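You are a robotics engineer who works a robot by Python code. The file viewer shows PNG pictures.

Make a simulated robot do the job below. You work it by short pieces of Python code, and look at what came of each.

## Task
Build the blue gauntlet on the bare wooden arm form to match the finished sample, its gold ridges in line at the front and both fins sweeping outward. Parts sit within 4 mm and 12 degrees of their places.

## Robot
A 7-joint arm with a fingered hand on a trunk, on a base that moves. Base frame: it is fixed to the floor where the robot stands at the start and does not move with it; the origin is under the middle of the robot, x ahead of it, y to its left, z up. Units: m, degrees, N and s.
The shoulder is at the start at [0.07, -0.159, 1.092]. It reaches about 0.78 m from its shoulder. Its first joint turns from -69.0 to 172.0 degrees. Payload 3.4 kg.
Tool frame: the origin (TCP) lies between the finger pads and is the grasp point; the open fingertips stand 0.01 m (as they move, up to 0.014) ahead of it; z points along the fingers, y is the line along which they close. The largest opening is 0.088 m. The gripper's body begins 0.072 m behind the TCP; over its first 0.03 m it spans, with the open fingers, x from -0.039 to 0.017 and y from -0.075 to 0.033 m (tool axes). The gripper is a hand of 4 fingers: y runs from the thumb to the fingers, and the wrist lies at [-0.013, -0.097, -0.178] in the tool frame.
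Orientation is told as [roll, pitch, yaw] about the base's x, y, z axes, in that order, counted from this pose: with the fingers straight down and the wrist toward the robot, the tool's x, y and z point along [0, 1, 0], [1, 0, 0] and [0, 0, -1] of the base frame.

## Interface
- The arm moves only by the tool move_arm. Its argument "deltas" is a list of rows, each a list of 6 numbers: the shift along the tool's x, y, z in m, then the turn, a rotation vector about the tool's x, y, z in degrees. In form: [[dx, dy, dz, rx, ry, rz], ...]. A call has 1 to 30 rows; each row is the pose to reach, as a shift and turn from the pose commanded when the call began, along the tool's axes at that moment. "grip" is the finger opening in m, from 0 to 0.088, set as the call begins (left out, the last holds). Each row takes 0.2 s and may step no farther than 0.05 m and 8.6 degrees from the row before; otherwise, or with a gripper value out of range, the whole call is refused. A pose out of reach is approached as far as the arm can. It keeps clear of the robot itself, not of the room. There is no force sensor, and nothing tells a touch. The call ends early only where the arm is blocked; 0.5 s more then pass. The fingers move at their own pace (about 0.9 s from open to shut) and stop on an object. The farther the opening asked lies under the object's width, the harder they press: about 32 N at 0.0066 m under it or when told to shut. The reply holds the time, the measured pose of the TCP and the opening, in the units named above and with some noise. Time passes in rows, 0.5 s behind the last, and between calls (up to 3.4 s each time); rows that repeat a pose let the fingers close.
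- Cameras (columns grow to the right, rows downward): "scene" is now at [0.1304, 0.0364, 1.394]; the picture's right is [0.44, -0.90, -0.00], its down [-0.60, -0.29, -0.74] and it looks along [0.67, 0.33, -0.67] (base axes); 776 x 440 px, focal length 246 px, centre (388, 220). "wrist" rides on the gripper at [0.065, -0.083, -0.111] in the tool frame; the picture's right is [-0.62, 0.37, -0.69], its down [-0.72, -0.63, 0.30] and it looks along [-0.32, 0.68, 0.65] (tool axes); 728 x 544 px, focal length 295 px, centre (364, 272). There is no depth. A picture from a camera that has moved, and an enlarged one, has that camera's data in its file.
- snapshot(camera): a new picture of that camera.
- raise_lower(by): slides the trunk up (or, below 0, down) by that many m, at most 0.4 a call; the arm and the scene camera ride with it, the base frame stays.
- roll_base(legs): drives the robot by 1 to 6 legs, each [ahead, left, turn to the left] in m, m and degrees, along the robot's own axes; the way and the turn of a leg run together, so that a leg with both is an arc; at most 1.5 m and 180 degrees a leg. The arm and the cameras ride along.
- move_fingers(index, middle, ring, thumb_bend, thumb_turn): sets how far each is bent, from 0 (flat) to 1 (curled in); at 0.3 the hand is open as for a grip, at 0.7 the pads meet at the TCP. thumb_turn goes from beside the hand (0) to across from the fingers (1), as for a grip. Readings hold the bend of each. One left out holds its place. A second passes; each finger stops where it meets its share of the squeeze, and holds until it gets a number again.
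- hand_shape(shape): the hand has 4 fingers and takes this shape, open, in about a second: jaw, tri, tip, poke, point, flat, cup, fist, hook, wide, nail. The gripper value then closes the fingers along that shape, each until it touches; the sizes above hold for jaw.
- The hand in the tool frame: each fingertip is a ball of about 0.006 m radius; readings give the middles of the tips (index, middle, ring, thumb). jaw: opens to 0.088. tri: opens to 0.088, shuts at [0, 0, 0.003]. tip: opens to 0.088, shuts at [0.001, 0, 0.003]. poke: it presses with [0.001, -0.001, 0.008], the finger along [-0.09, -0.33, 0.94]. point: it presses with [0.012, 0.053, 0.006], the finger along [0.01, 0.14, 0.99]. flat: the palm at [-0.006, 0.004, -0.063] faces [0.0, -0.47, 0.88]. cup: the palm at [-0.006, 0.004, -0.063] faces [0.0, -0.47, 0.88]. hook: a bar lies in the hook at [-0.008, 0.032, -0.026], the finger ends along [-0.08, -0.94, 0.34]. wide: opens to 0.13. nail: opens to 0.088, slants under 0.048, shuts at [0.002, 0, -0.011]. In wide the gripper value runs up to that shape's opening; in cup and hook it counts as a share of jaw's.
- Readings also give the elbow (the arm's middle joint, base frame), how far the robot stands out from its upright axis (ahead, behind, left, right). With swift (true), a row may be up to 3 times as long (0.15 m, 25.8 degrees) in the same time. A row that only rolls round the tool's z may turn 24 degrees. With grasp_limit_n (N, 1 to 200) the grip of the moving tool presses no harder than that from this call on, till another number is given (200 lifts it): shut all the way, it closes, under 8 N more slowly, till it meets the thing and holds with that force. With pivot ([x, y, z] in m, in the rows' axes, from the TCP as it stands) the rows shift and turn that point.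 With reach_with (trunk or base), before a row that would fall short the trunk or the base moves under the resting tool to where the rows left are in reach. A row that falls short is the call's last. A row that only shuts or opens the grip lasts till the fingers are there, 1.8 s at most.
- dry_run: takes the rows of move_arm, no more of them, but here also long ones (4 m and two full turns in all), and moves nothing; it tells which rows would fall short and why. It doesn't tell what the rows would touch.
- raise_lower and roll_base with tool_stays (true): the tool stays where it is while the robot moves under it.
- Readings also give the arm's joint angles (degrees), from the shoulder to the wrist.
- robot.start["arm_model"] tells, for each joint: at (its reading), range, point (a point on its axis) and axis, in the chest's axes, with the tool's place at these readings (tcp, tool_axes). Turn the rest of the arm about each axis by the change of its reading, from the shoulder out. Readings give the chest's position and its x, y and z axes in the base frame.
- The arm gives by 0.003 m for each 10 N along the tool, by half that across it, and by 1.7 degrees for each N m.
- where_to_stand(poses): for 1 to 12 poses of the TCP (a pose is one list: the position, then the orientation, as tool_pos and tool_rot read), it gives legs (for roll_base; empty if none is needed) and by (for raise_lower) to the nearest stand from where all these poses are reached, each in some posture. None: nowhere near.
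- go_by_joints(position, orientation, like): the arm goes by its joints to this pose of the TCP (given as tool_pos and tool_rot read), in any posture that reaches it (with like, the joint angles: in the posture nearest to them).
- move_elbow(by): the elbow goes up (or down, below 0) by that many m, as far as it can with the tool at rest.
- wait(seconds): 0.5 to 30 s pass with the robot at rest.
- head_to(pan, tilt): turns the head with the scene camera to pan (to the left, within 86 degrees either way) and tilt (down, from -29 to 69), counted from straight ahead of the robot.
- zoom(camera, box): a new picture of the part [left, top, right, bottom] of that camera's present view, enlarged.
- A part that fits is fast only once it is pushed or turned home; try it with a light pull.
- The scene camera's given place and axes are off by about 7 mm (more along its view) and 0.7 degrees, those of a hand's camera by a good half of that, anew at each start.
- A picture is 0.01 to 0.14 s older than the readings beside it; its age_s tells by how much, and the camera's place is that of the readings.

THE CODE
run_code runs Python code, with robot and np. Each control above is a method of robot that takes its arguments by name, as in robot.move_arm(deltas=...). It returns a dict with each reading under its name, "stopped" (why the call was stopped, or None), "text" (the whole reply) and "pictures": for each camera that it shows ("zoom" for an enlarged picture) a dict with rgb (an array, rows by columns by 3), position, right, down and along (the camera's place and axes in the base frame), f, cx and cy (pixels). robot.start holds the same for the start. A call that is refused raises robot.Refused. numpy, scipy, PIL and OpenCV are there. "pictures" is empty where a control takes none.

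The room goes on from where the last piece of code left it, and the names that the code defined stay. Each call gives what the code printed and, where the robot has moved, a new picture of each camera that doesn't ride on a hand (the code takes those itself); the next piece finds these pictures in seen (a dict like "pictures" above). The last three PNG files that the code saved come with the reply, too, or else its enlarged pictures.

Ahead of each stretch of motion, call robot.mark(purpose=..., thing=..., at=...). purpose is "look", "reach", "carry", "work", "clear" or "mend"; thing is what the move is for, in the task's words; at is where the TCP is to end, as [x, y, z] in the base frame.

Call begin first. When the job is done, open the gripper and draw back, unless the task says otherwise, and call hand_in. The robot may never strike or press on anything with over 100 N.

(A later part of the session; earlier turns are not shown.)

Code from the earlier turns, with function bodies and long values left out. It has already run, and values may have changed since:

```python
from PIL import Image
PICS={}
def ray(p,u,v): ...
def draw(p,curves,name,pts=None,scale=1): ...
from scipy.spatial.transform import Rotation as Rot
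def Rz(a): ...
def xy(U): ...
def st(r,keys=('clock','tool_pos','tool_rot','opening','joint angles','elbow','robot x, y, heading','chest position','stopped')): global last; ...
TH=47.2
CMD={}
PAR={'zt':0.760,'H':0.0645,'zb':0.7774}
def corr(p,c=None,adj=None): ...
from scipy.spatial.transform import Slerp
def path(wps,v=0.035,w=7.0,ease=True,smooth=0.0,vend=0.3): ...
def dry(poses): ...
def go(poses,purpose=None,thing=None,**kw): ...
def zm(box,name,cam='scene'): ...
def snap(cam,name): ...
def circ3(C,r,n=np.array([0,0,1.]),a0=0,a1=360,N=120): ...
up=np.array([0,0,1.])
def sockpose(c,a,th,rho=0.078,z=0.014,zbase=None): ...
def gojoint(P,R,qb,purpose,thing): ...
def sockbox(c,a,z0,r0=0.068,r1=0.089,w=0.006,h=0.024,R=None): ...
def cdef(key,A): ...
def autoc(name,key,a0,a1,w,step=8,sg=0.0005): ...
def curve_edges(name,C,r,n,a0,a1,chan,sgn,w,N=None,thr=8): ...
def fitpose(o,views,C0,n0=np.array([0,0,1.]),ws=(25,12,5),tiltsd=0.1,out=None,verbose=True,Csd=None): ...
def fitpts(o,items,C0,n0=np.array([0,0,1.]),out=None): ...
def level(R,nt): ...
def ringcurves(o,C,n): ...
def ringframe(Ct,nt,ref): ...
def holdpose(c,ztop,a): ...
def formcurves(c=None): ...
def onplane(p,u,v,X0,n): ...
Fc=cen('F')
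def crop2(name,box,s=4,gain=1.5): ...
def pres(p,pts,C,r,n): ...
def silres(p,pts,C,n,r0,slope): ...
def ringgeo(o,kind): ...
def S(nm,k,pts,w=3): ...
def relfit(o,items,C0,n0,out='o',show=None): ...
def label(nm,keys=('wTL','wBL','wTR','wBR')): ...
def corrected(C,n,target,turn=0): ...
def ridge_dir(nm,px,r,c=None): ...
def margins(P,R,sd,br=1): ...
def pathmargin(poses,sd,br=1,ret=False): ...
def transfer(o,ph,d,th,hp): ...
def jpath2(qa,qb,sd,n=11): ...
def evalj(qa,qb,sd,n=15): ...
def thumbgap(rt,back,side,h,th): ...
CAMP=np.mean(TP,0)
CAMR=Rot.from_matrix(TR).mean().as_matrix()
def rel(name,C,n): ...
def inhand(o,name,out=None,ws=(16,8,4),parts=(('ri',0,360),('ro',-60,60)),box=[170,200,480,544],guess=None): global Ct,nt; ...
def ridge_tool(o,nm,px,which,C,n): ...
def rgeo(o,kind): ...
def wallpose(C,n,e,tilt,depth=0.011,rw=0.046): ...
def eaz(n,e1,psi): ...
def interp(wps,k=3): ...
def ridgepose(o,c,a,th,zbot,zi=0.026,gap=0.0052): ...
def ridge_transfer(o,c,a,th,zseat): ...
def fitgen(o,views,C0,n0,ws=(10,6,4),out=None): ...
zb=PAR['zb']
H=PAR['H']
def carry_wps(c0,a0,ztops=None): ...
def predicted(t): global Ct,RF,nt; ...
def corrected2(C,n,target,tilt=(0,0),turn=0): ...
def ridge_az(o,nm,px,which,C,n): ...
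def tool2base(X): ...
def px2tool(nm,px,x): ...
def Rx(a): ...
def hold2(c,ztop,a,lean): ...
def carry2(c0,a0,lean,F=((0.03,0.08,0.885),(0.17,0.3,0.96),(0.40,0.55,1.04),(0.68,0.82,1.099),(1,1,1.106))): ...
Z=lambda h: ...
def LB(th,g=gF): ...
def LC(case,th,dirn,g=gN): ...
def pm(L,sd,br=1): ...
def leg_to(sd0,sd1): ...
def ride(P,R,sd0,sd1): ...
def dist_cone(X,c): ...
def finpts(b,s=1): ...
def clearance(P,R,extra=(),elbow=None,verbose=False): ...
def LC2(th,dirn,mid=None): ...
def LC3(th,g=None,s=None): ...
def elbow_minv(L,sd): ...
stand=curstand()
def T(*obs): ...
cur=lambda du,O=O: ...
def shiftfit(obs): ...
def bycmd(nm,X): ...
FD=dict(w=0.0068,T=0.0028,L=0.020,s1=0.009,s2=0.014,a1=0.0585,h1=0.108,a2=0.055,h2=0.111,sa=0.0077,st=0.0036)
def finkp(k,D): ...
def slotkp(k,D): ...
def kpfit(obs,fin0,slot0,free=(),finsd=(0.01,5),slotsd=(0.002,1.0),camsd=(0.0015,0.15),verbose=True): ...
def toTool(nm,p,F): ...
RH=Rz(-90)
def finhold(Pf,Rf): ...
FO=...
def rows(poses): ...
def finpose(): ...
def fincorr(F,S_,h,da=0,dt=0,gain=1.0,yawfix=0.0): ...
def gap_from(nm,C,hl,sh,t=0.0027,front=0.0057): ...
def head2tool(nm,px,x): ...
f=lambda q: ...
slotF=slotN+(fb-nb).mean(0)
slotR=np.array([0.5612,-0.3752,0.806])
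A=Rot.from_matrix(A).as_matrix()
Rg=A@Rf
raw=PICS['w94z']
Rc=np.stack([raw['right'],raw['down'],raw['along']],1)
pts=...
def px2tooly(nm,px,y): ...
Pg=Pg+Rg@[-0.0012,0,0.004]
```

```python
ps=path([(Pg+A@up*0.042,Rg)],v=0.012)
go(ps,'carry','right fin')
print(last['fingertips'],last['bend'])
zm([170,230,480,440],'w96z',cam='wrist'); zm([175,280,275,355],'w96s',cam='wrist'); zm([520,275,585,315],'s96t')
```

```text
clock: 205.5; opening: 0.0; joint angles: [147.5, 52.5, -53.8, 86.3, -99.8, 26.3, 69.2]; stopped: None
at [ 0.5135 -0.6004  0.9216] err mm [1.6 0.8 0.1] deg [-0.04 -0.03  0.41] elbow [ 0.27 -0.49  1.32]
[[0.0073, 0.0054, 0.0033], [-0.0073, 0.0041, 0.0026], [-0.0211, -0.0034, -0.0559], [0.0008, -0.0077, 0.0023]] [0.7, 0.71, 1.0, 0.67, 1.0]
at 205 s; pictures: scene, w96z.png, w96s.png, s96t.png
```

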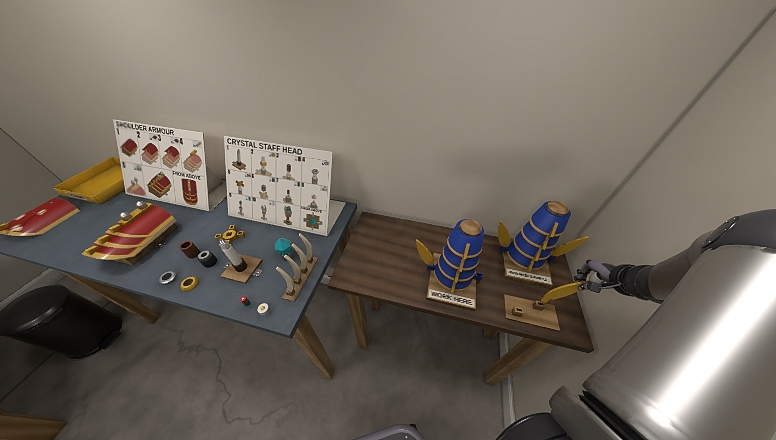

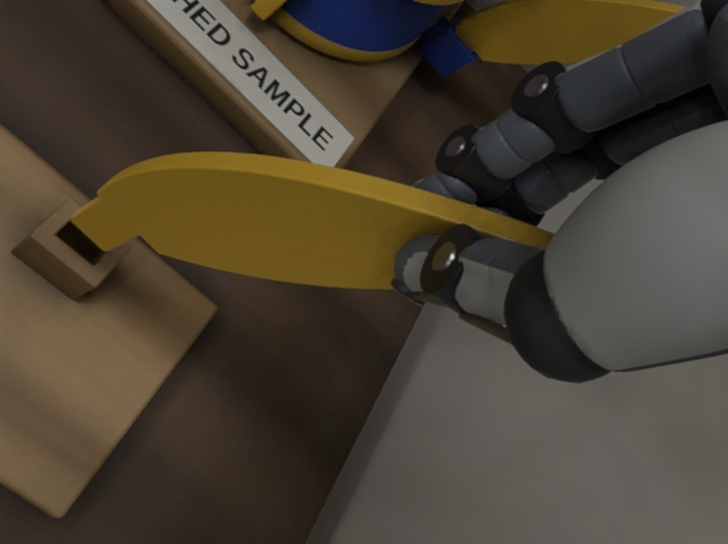

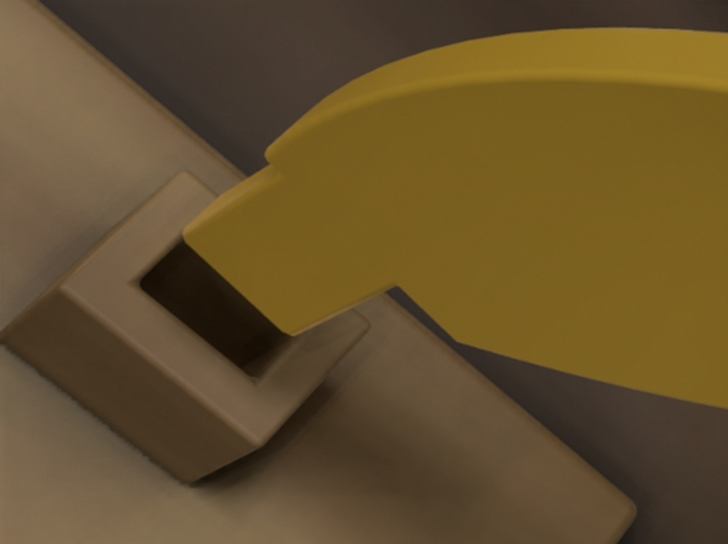

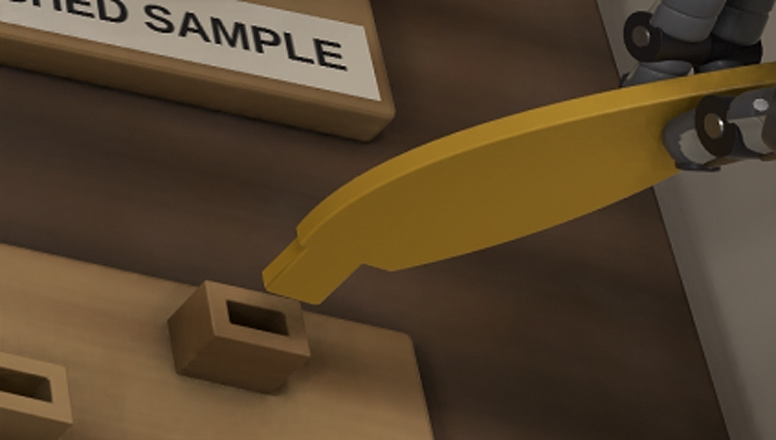

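```python
Image.fromarray(crop2('s96t',[210,205,410,345],5,1.8)).save('o0.png')
Image.fromarray(crop2('w96s',[120,120,480,400],3,1.9)).save('o1.png')
```

```text
at 205 s; pictures: o0.png, o1.png
```

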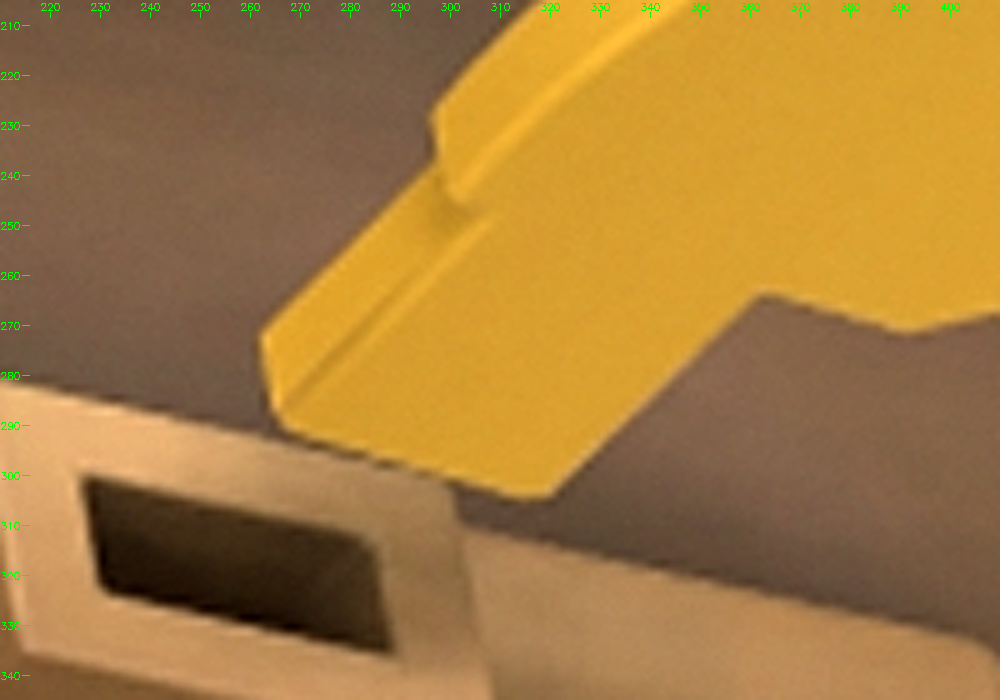

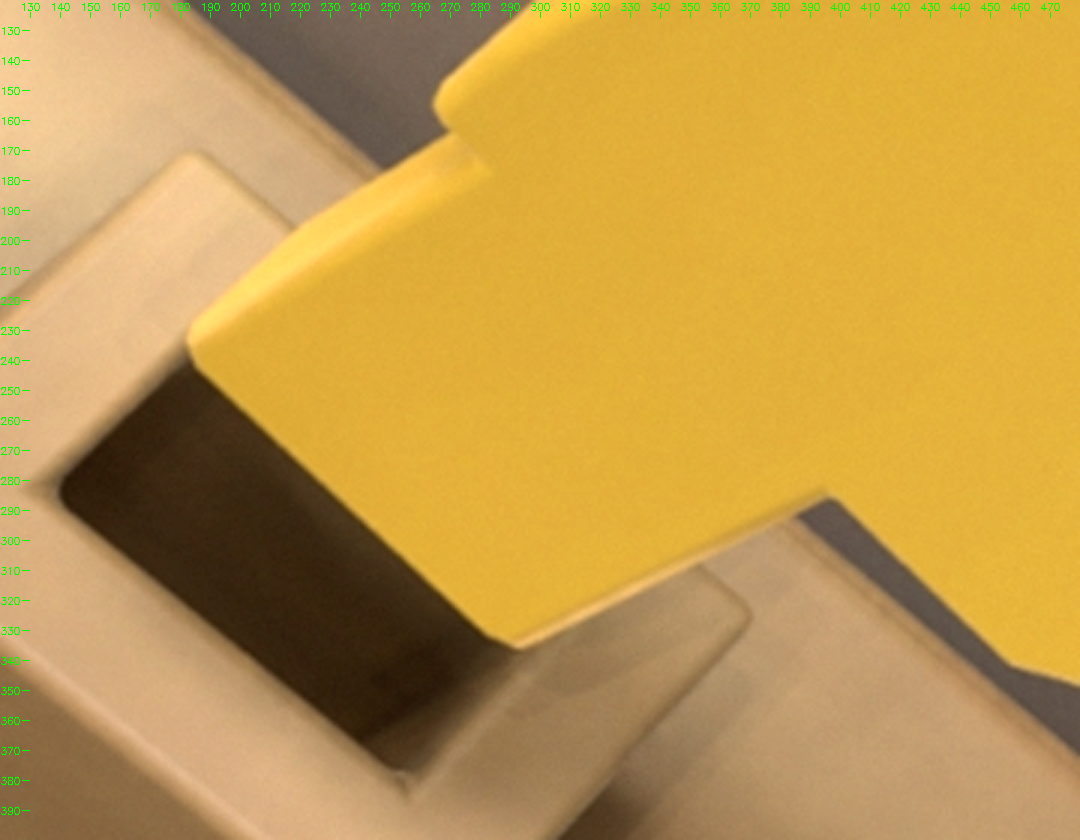

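```python
obs=[('w96s','Si-',(137,284)),('w96s','So-',(255,381)),('w96s','bi-',(180,237)),('w96s','bo-',(289,338)),('w96s','to-',(397,285)),('w96s','so-',(457,342)),('w96s','ti-',(284,176)),('w96s','si-',(262,155)),
('s96t','Si+',(225.5,299)),('s96t','Si-',(230,323.5)),('s96t','So-',(289,336.5)),('s96t','So+',(285,312)),('s96t','bi+',(261.5,271.5)),('s96t','bi-',(265.5,290.5)),('s96t','bo-',(319,305.5)),('s96t','to-',(362,263)),('s96t','so-',(391.5,272)),('s96t','ti-',(309,248)),('s96t','si-',(300,245.5)),('s96t','si+',(295.5,227.5))]
Ry=lambda a:Rot.from_euler('y',a,degrees=True).as_matrix()
F,S_,D,P=kpfit(obs,(slotF+[0,0,0.043],RH@Ry(1.8)),(slotF,RH),finsd=(0.005,1.5))
FT=toTool('w96s',P['w96s'],F); FT=(FT[0],Rot.from_matrix(FT[1]).as_matrix()); print(FT)
print('pinch point in the fin frame',FT[1].T@(np.array([0,-0.0015,0.003])-FT[0]))
RR=Rz(-90-0.3)
hover=finhold(slotR+[0,0,FD['L']+0.016],RR); print(hover[0],hover[1].round(2))
wps=[(np.array([0.53,-0.56,0.938]),Slerp([0,1],Rot.from_matrix([CMD['R'],hover[1]]))(0.3).as_matrix()),(hover[0]+[-0.002,-0.03,0.008],hover[1]),hover]
ps=path(wps,v=0.03,w=5,smooth=1); dry(ps+[(hover[0]-[0,0,0.04],hover[1])])
for P_,R_ in ps:
    X=(P_+R_@FT[0])+(R_@FT[1]@FO.T).T
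    print(P_.round(3),clearance(P_,R_),'fin-gaunt',round(min(dist_cone(x,Fc) for x in X),3),'low',X[:,2].min().round(3))
print(clearance(hover[0]-[0,0,0.04],hover[1]))
```

```text
tang end in slot frame (a,t,h) mm [-2.  -3.2 22.7] sd [0.3 0.3 0.5] tilt about a,t,h [-3.3  2.9 -2.2] sd [0.4 0.4 0.5]
slot [ 0.5119 -0.557   0.7909] [-0.  -0.  -0.3] err mm [0.1 0.2 0.1 0.1 0.2 0.1 0.3 0.3 0.1 0.1 0.  0.2 0.3 0.1 0.4 0.  0.4 0.3
 0.1 0.3]
(array([ 0.04037743, -0.00392048,  0.0861856 ]), array([[-0.99877894, -0.04479974, -0.02082345],
       [-0.04591632,  0.99733725,  0.05665784],
       [ 0.01822974,  0.05754479, -0.99817647]]))
pinch point in the fin frame [ 0.03870053 -0.00056396  0.08401185]
[ 0.56175741 -0.41378042  0.93144455] [[-0.04  1.    0.06]
 [ 1.    0.04 -0.02]
 [-0.02  0.06 -1.  ]]
10 rows: every row is in reach
fingertips at the last pose, as now bent (base frame): [[0.682, 0.141, 0.888], [0.692, 0.131, 0.888], [0.695, 0.114, 0.947], [0.679, 0.127, 0.888]]
[ 0.517 -0.591  0.927] (np.float64(0.046), (7, 'wall')) fin-gaunt 0.186 low 0.82
[ 0.525 -0.572  0.936] (np.float64(0.066), (7, 'wall')) fin-gaunt 0.168 low 0.828
[ 0.535 -0.545  0.938] (np.float64(0.08), (1, 'sample')) fin-gaunt 0.141 low 0.83
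[ 0.544 -0.518  0.939] (np.float64(0.072), (1, 'sample')) fin-gaunt 0.114 low 0.831
[ 0.551 -0.491  0.939] (np.float64(0.075), (1, 'sample')) fin-gaunt 0.087 low 0.831
[ 0.557 -0.463  0.939] (np.float64(0.083), (1, 'sample')) fin-gaunt 0.06 low 0.831
[ 0.56  -0.438  0.939] (np.float64(0.076), (8, 'gaunt')) fin-gaunt 0.035 low 0.83
[ 0.561 -0.422  0.934] (np.float64(0.064), (0, 'gaunt')) fin-gaunt 0.018 low 0.825
[ 0.562 -0.414  0.931] (np.float64(0.055), (0, 'gaunt')) fin-gaunt 0.01 low 0.822
(np.float64(0.044), (8, 'gaunt'))
at 205 s; pictures: scene
```

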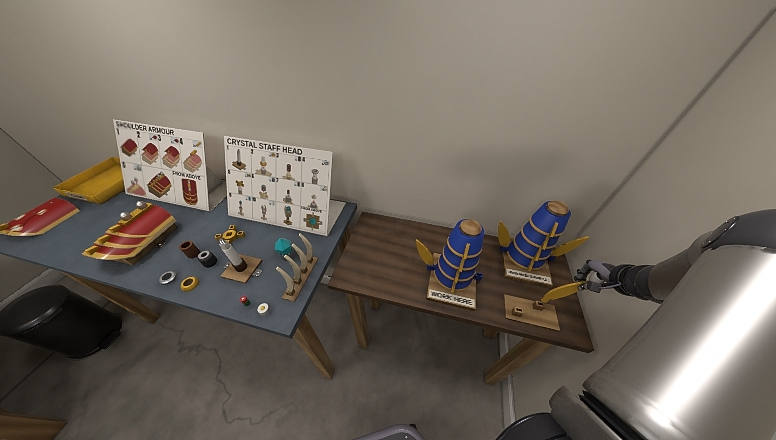

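```python
hv_=(hover[0]+[0,-0.0025,0.0005],hover[1])
wps=[wps[0],(hv_[0]+[-0.002,-0.03,0.008],hv_[1]),hv_]
ps=path(wps,v=0.03,w=5,smooth=1)
go(ps,'carry','right fin')
zm([170,230,480,440],'w97z',cam='wrist'); zm([175,280,275,355],'w97s',cam='wrist'); zm([455,250,520,295],'s97t')
```

```text
clock: 207.8; opening: 0.0; joint angles: [133.4, 27.3, -33.5, 102.4, -46.3, 21.2, 37.3]; stopped: None
at [ 0.5627 -0.4122  0.9313] err mm [ 1.   4.1 -0.6] deg [ 0.4  -0.03  0.29] elbow [ 0.31 -0.36  1.35]
at 208 s; pictures: scene, w97z.png, w97s.png, s97t.png
```

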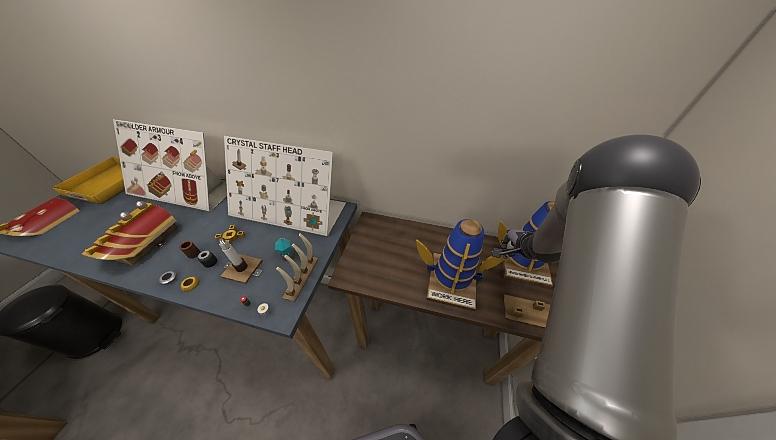

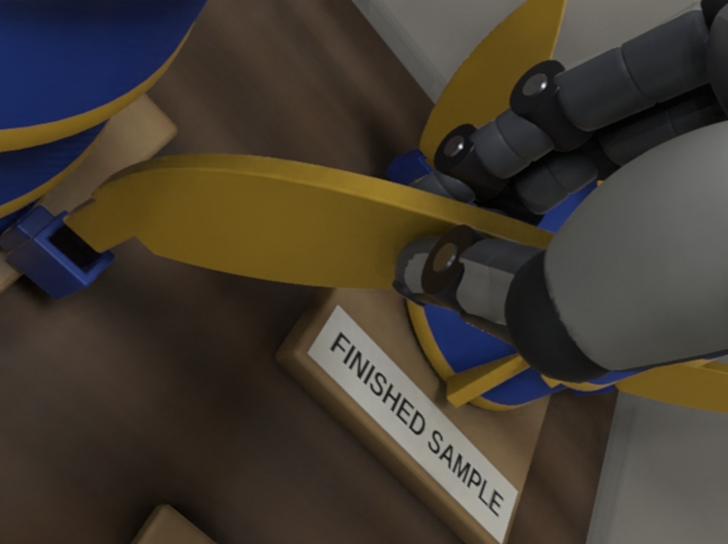

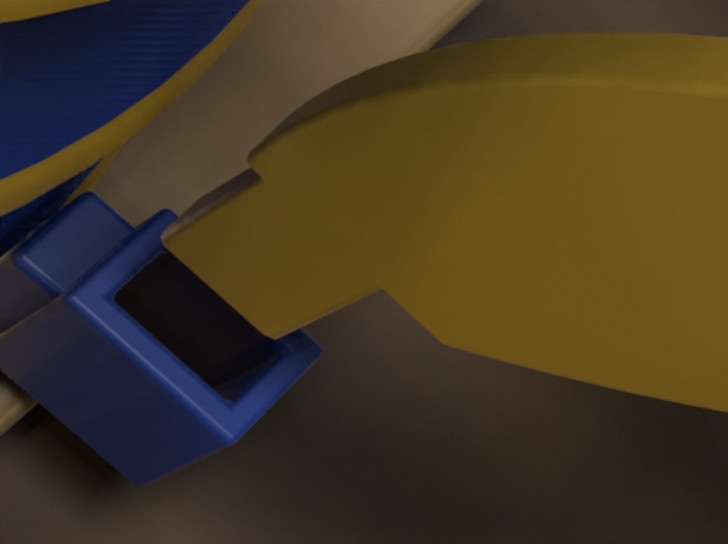

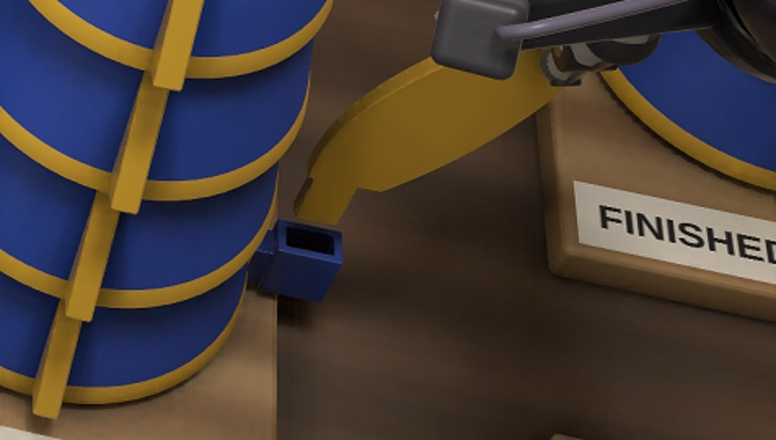

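```python
Image.fromarray(crop2('s97t',[270,155,400,275],7,2.3)).save('o0.png')
Image.fromarray(crop2('w97s',[90,135,460,425],3,2.3)).save('o1.png')
```

```text
at 208 s; pictures: o0.png, o1.png
```

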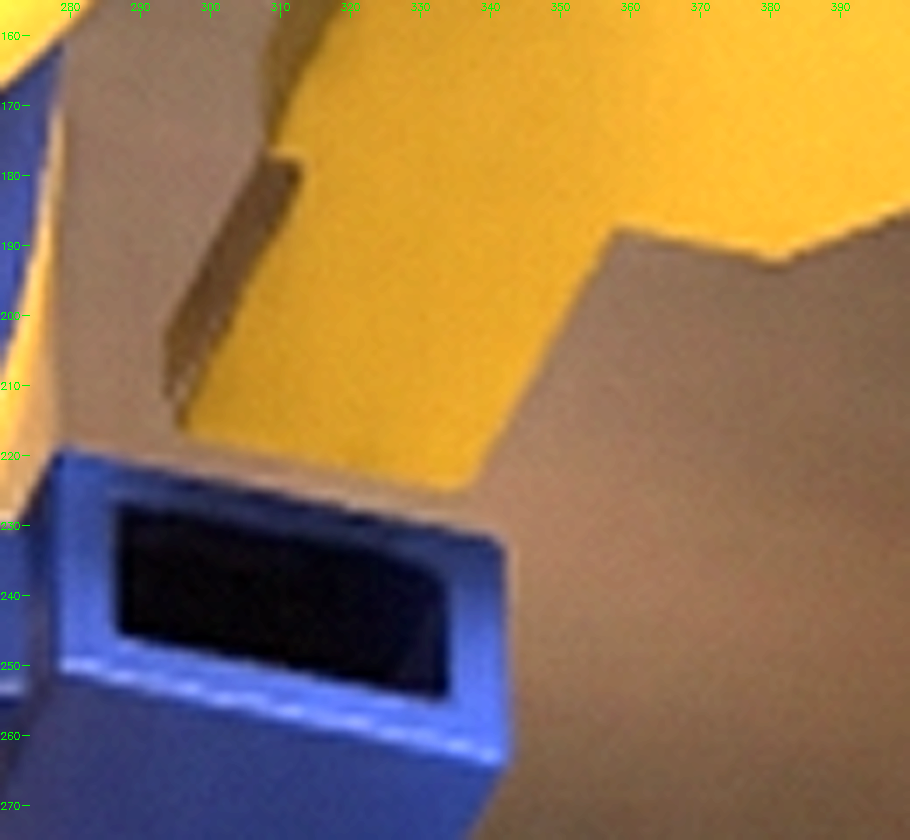

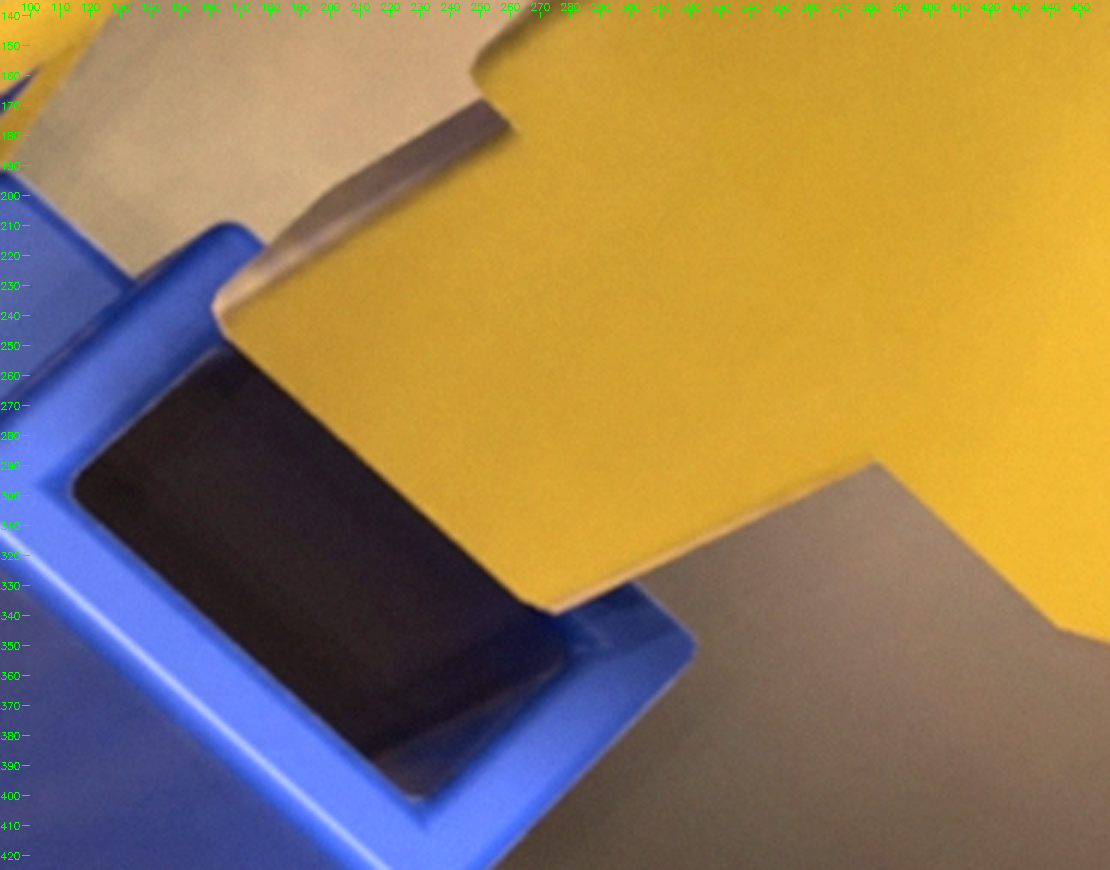

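```python
obs=[('w97s','Si-',(112,298)),('w97s','So-',(229,404)),('w97s','So+',(283,353)),('w97s','Si+',(168,247)),
('w97s','bi-',(158,241)),('w97s','bi+',(197,200)),('w97s','bo-',(271,341)),('w97s','to-',(381,289)),('w97s','so-',(443,344)),('w97s','ti-',(263,179)),('w97s','si-',(244,159)),
('s97t','Si+',(286,226)),('s97t','Si-',(286.5,246)),('s97t','So-',(334,255.5)),('s97t','So+',(334,235.5)),
('s97t','bi+',(293,202)),('s97t','bi-',(295,217.5)),('s97t','bo-',(336.5,226)),('s97t','to-',(358,187.5)),('s97t','so-',(381,192.5)),('s97t','ti-',(313.5,178)),('s97t','si-',(308,177))]
F,S_,D,P=kpfit(obs,finpose(),(slotR,RR),finsd=(0.005,1.5))
FT2=toTool('w97s',P['w97s'],F); print(FT2); print('pinch point in the fin frame',FT2[1].T@(np.array([0,-0.0015,0.003])-FT2[0]))
```

```text
tang end in slot frame (a,t,h) mm [-2.9 -0.8 16.3] sd [0.2 0.5 0.9] tilt about a,t,h [-0.7  0.9  1. ] sd [0.4 0.4 0.6]
slot [ 0.5608 -0.375   0.8062] [-0.  -0.   0.1] err mm [0.2 0.1 0.1 0.1 0.1 0.6 0.2 0.3 0.2 0.1 0.2 0.4 0.3 0.1 0.5 0.4 0.4 0.2
 0.3 0.2 0.3 0.1]
(array([ 0.04142114, -0.00553506,  0.0850884 ]), array([[-0.99910939, -0.02891883, -0.02975572],
       [-0.03092326,  0.99709361,  0.06913912],
       [ 0.02759405,  0.07007157, -0.99717882]]))
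pinch point in the fin frame [ 0.03899432 -0.00053088  0.08336831]
at 208 s; pictures: none, as the robot has not moved
```

```python
FT=(FT2[0],Rot.from_matrix(FT2[1]).as_matrix())
P1,R1=fincorr(F,S_,0.0032); print(P1-CMD['P'])
ps=path([(P1+[0,0,0.004],R1),(P1,R1)],v=0.006,smooth=1)
go(ps,'carry','right fin')
zm([175,280,275,355],'w98s',cam='wrist'); zm([455,250,520,295],'s98t')
Image.fromarray(crop2('s98t',[265,165,395,285],7,2.3)).save('o0.png')
Image.fromarray(crop2('w98s',[90,125,460,415],3,2.3)).save('o1.png')
```

```text
[-0.00109472 -0.00118985 -0.01248692]
clock: 209.4; opening: 0.0; joint angles: [129.1, 24.8, -33.9, 102.6, -40.7, 24.6, 35.9]; stopped: None
at [ 0.5622 -0.4155  0.919 ] err mm [ 1.6  1.9 -0.5] deg [ 0.26 -0.22  0.31] elbow [ 0.32 -0.34  1.34]
at 209 s; pictures: scene, s98t.png, o0.png, o1.png
```

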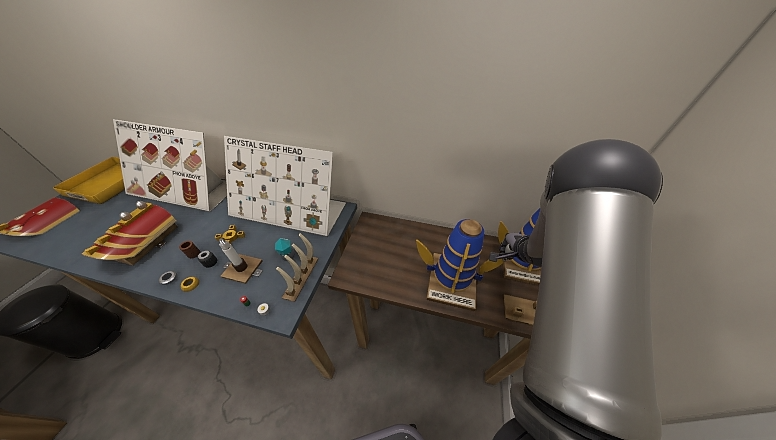

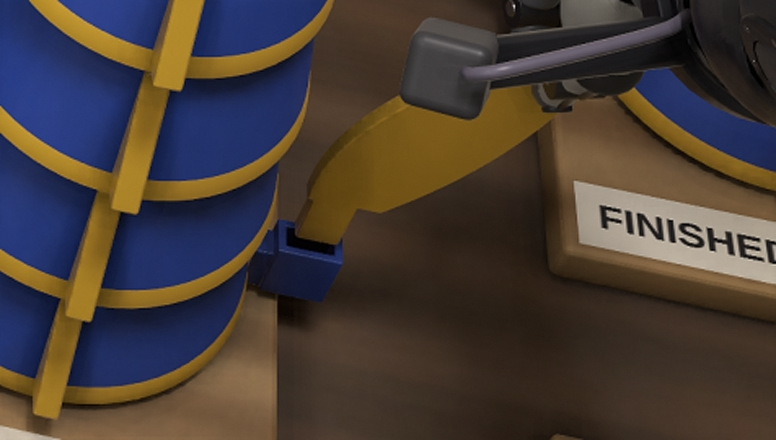

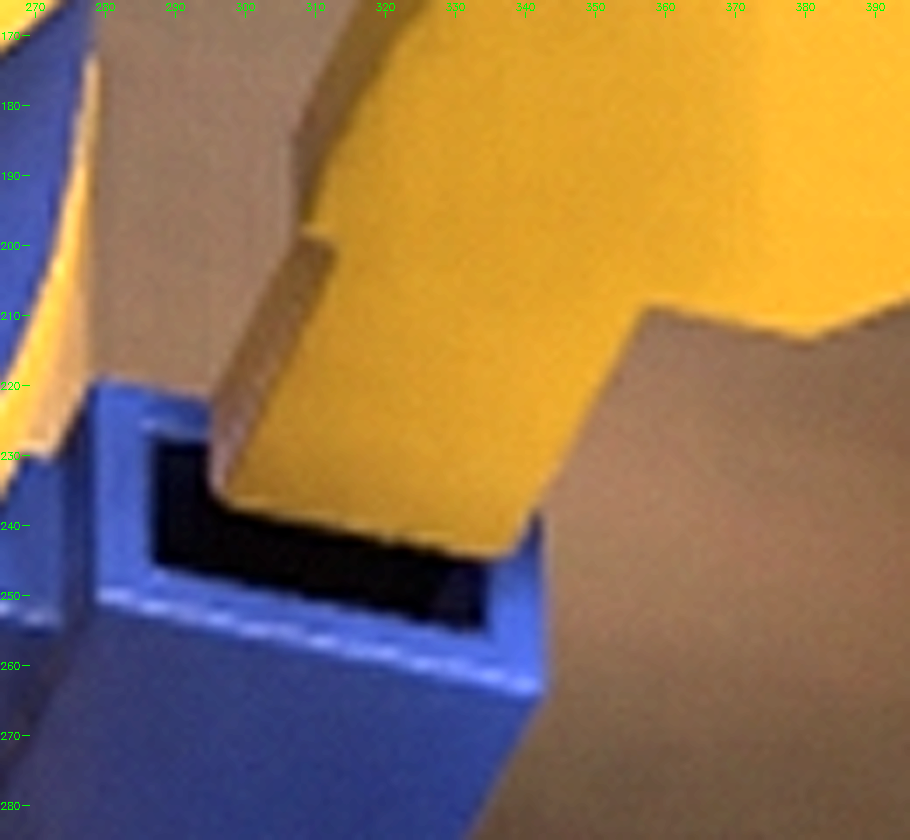

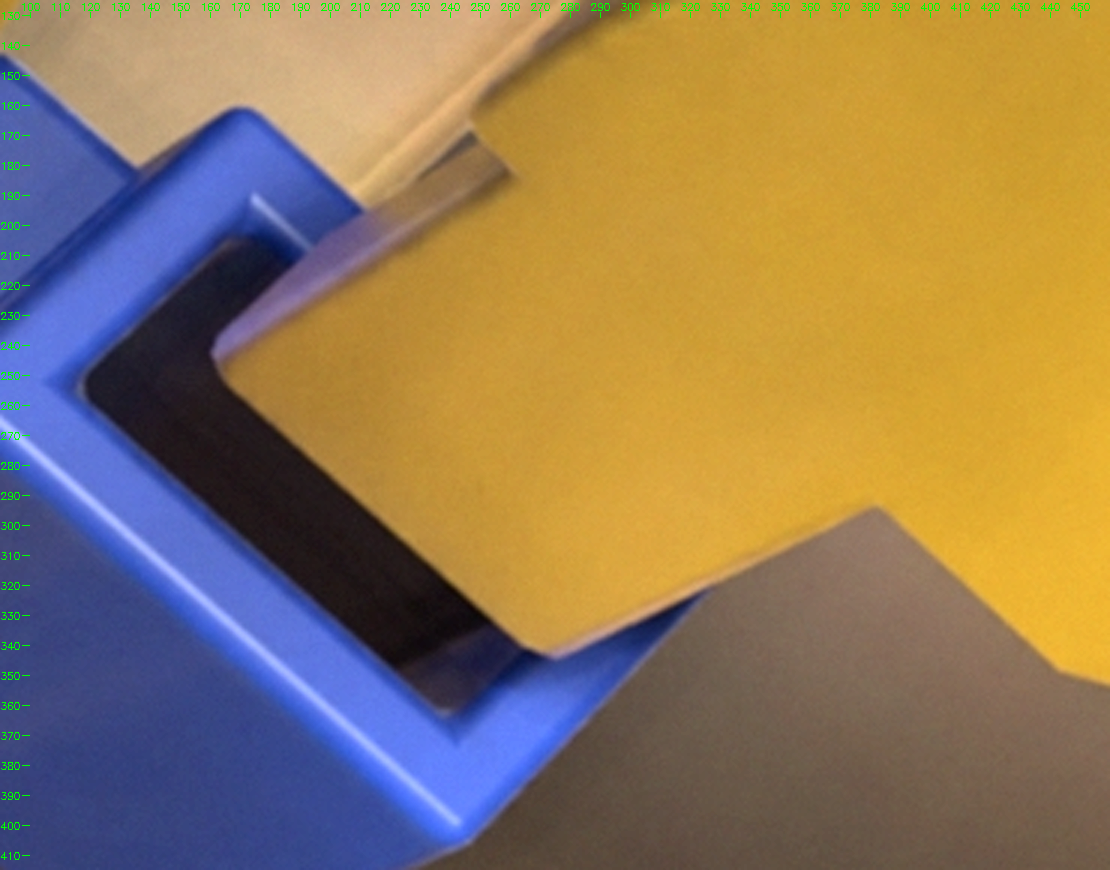

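```python
obs=[('w98s','Si-',(115,253)),('w98s','So-',(239,365)),('w98s','Si+',(171,200)),
('w98s','bi-',(158,246)),('w98s','bi+',(197,205)),('w98s','bo-',(271,346)),('w98s','to-',(381,293)),('w98s','so-',(443,348)),('w98s','ti-',(263,183)),('w98s','si-',(244,163)),
('s98t','Si+',(286,226)),('s98t','Si-',(286.5,246)),('s98t','So-',(334,255.5)),
('s98t','bi+',(294.5,222)),('s98t','bi-',(295.5,237)),('s98t','bo-',(337.5,245.5)),('s98t','to-',(357,208.5)),('s98t','so-',(380,213.5)),('s98t','ti-',(313.5,199.5)),('s98t','si-',(307.5,198))]
F,S_,D,P=kpfit(obs,finpose(),(slotR,RR),finsd=(0.005,1.5))
FT2=toTool('w98s',P['w98s'],F); print(FT2[0],FT[0]); print('pinch point in the fin frame',FT2[1].T@(np.array([0,-0.0015,0.003])-FT2[0]))
```

```text
tang end in slot frame (a,t,h) mm [1.  0.6 3.8] sd [0.2 0.5 0.9] tilt about a,t,h [ 0.1 -0.3  0. ] sd [0.4 0.4 0.5]
slot [ 0.5611 -0.3753  0.806 ] [ 0.  -0.   0.3] err mm [0.2 0.1 0.1 0.1 0.6 0.2 0.2 0.2 0.1 0.2 0.5 0.2 0.2 0.4 0.1 0.2 0.2 0.3
 0.1 0.1]
[ 0.04118734 -0.00582944  0.08499175] [ 0.04142114 -0.00553506  0.0850884 ]
pinch point in the fin frame [ 0.03883335 -0.00051737  0.08324115]
at 209 s; pictures: none, as the robot has not moved
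```

```python
FT=(FT2[0],Rot.from_matrix(FT2[1]).as_matrix())
P1,R1=fincorr(F,S_,0.0038,da=-0.00005,dt=-0.0001,gain=0.0); print(P1-CMD['P'])
ps=[(P1+[0,0,-0.0008],R1)]+[(P1+[0,0,-z],R1) for z in (0.003,0.006,0.0095,0.012)]
go(ps,'carry','right fin')
zm([175,280,275,355],'w99s',cam='wrist'); zm([455,250,520,295],'s99t')
```

```text
[-7.39158638e-04  1.00116158e-03  2.73589433e-05]
clock: 210.7; opening: 0.0; joint angles: [126.5, 24.9, -33.3, 101.9, -39.0, 26.0, 35.2]; stopped: None
at [ 0.561  -0.4141  0.9073] err mm [ 1.1  2.4 -0.2] deg [ 0.26 -0.22  0.31] elbow [ 0.33 -0.34  1.33]
at 211 s; pictures: scene, w99s.png, s99t.png
```

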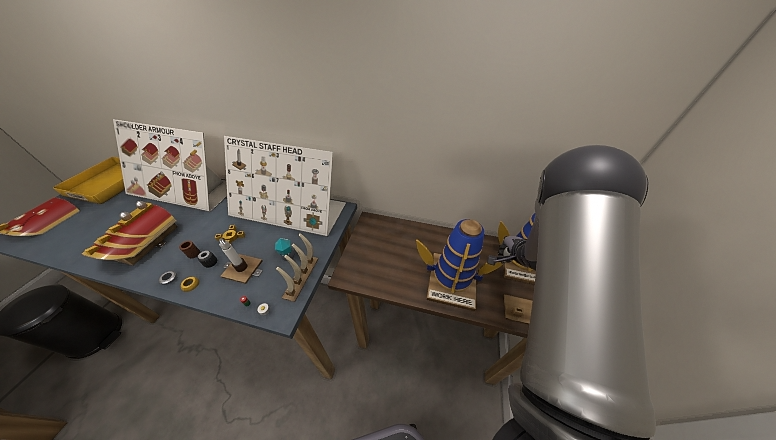

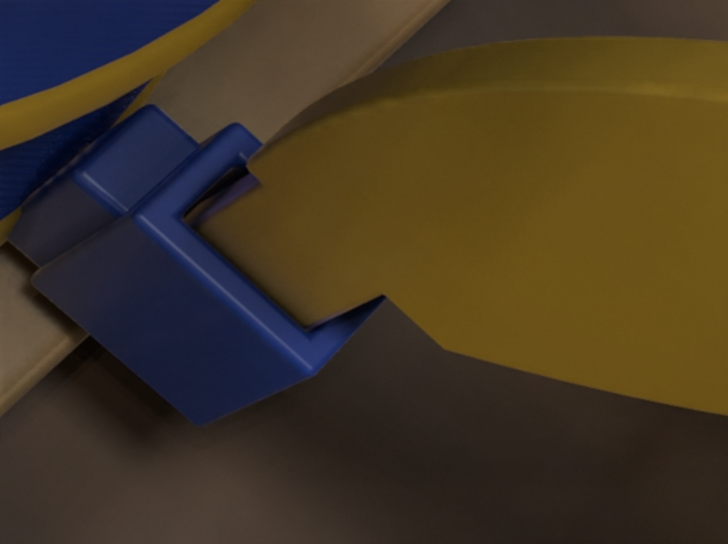

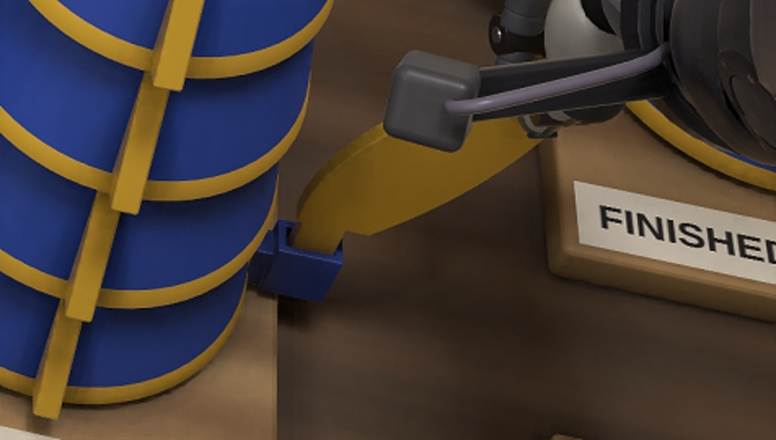

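```python
P2=CMD['P']+[0.0001,0.0003,-0.0135]
ps=path([(P2,R1)],v=0.005)
go(ps,'work','right fin')
zm([175,280,275,355],'w100s',cam='wrist'); zm([455,250,520,295],'s100t')
Image.fromarray(crop2('s100t',[265,195,375,305],7,2.3)).save('o0.png')
```

```text
clock: 212.3; opening: 0.0; joint angles: [123.5, 25.1, -32.4, 100.7, -37.2, 27.3, 34.6]; stopped: None
at [ 0.5598 -0.414   0.893 ] err mm [-0.2  2.2 -1. ] deg [ 0.26 -0.22  0.31] elbow [ 0.33 -0.34  1.32]
at 212 s; pictures: scene, w100s.png, s100t.png, o0.png
```

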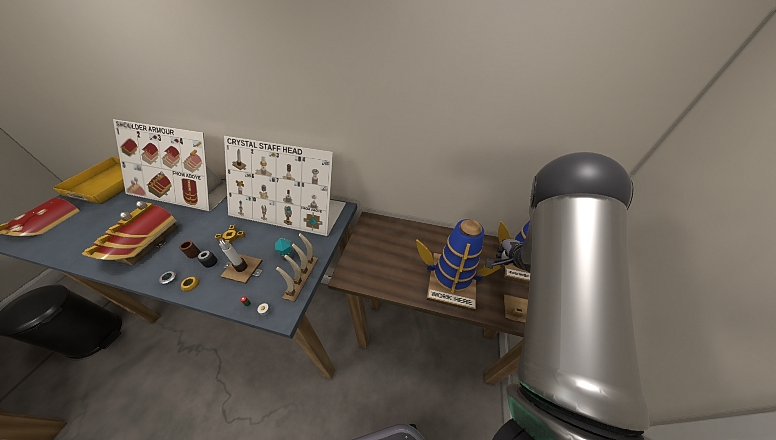

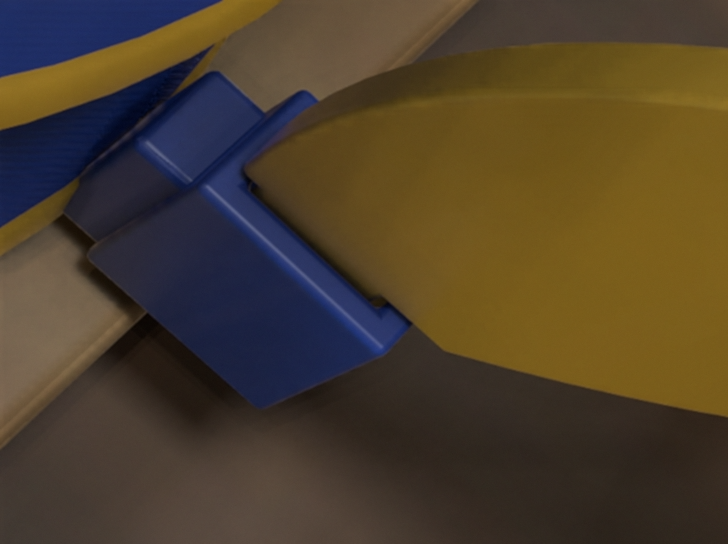

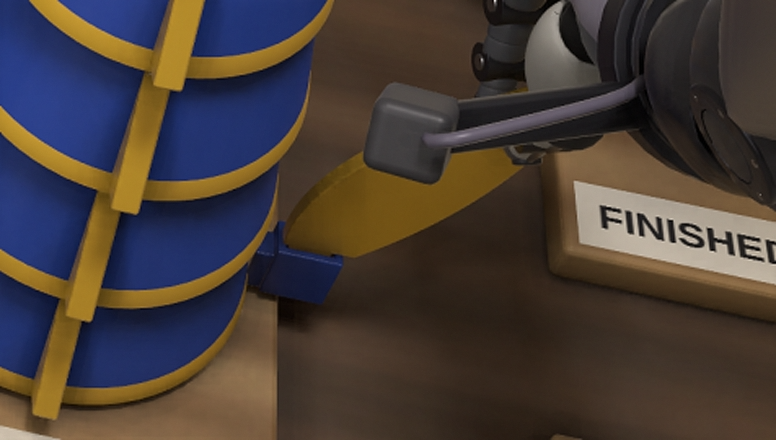

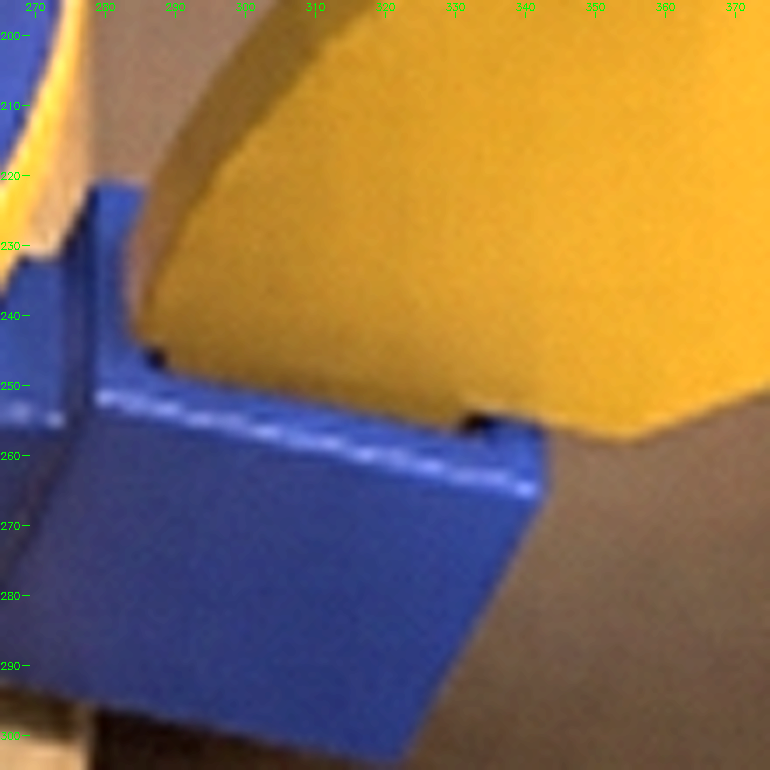

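```python
P0,R0_=CMD['P'].copy(),CMD['R'].copy()
ps=[(P0,R0_)]*2+path([(P0+[0,0,0.035],R0_),(P0+[-0.015,-0.008,0.065],R0_),(np.array([0.45,-0.49,0.985]),R0_)],v=0.035,smooth=1)
dry(ps); print([clearance(P_,R_,[finpts(slotR)])[0] for P_,R_ in ps],elbow_minv(ps,stand))
go(ps,'clear','right fin',grip=0.06)
zm([405,195,595,315],'s101g'); zm([410,212,510,312],'s101m'); snap('wrist','w101')
```

```text
10 rows: every row is in reach
fingertips at the last pose, as now bent (base frame): [[0.662, 0.006, 0.981], [0.674, -0.003, 0.981], [0.674, -0.02, 1.04], [0.66, -0.008, 0.981]]
[np.float64(-0.013), np.float64(-0.013), np.float64(-0.004), np.float64(0.004), np.float64(0.028), np.float64(0.052), np.float64(0.078), np.float64(0.102), np.float64(0.118), np.float64(0.125)] -0.61
clock: 216.0; opening: 0.0595; joint angles: [154.1, 25.1, -57.2, 124.7, -57.8, 32.2, 32.6]; stopped: None
at [ 0.4508 -0.488   0.9845] err mm [ 0.8  2.  -0.5] deg [ 0.26 -0.32  0.41] elbow [ 0.25 -0.39  1.42]
at 216 s; pictures: scene, s101g.png, s101m.png, w101.png
```

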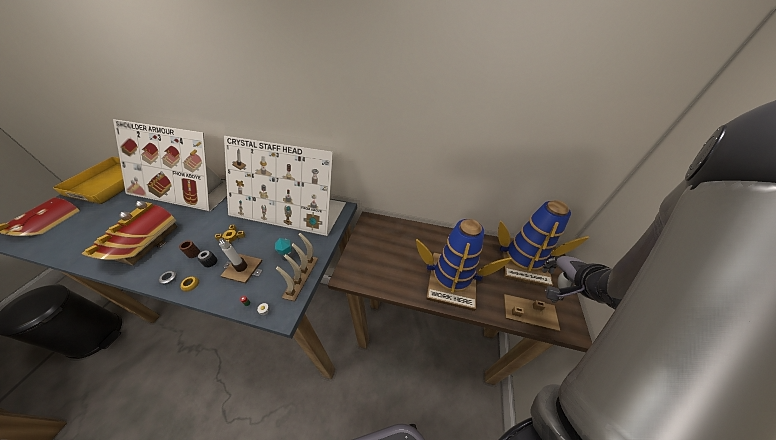

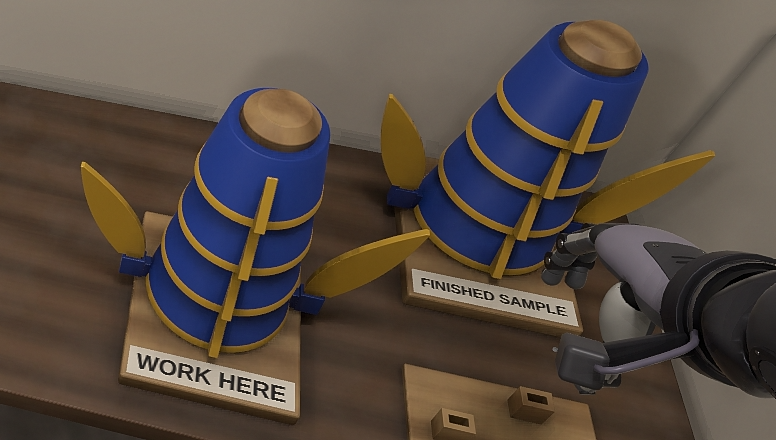

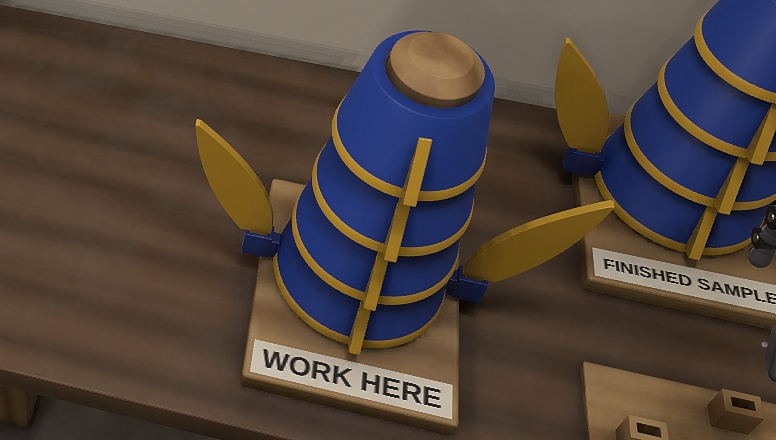

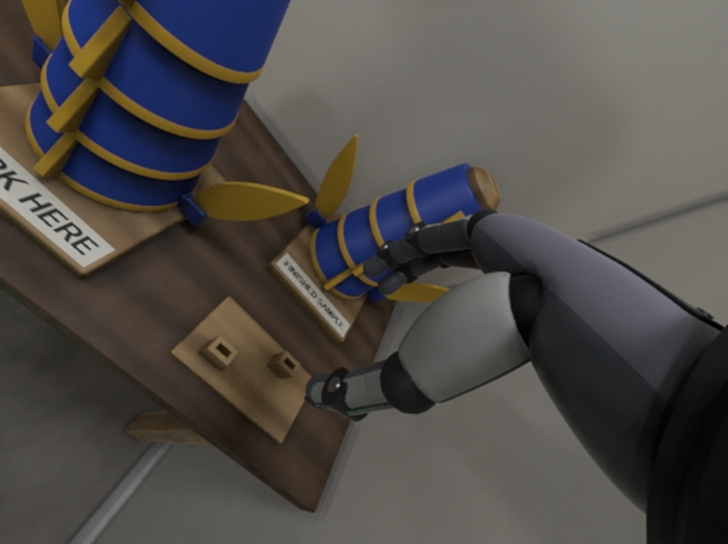

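```python
zm([495,193,595,293],'s101s'); zm([0,0,330,250],'w101m',cam='wrist')
Sc=np.array([0.7035,-0.5421])
tops={'R0':0.068,'Rb':0.1214,'Ra':0.1744,'R3':0.227}
def curves(c):
    L=[]
    for o,h in tops.items(): L.append(circ3(xy([c[0],c[1],zb+h-H]),PAR[o+'rb'],a0=TH+85,a1=TH+265))
    L.append(circ3(xy([c[0],c[1],zb+0.227]),PAR['R3ri'],a0=TH+60,a1=TH+290)); L.append(circ3(xy([c[0],c[1],zb+PAR['Fz4']]),PAR['Fr4']))
    for s in (1,-1):
        for t in (-FD['T'],): L.append(np.array([xy([c[0]+t,c[1]+s*(0.0787+a),0.8072+h]) for a,h in ((FD['s2'],0),(FD['a1'],FD['h1']),(FD['a2'],FD['h2']),(-FD['s1'],0))]))
    for o,h in tops.items():
        for s in (1,-1): L.append(np.array([xy([c[0]-PAR[o+'ro']-r_,c[1]+s*0.0035,zb+h-dz]) for r_,dz in ((0.0042,0.016),(0.0247,0.0558))]))
    return L
draw(corr('s101m'),curves(Fc),'o0',scale=2); draw(corr('s101s'),curves(Sc),'o1',scale=2); draw(corr('w101m'),curves(Fc),'o2')
```

```text
at 216 s; pictures: o0.png, o1.png, o2.png
```

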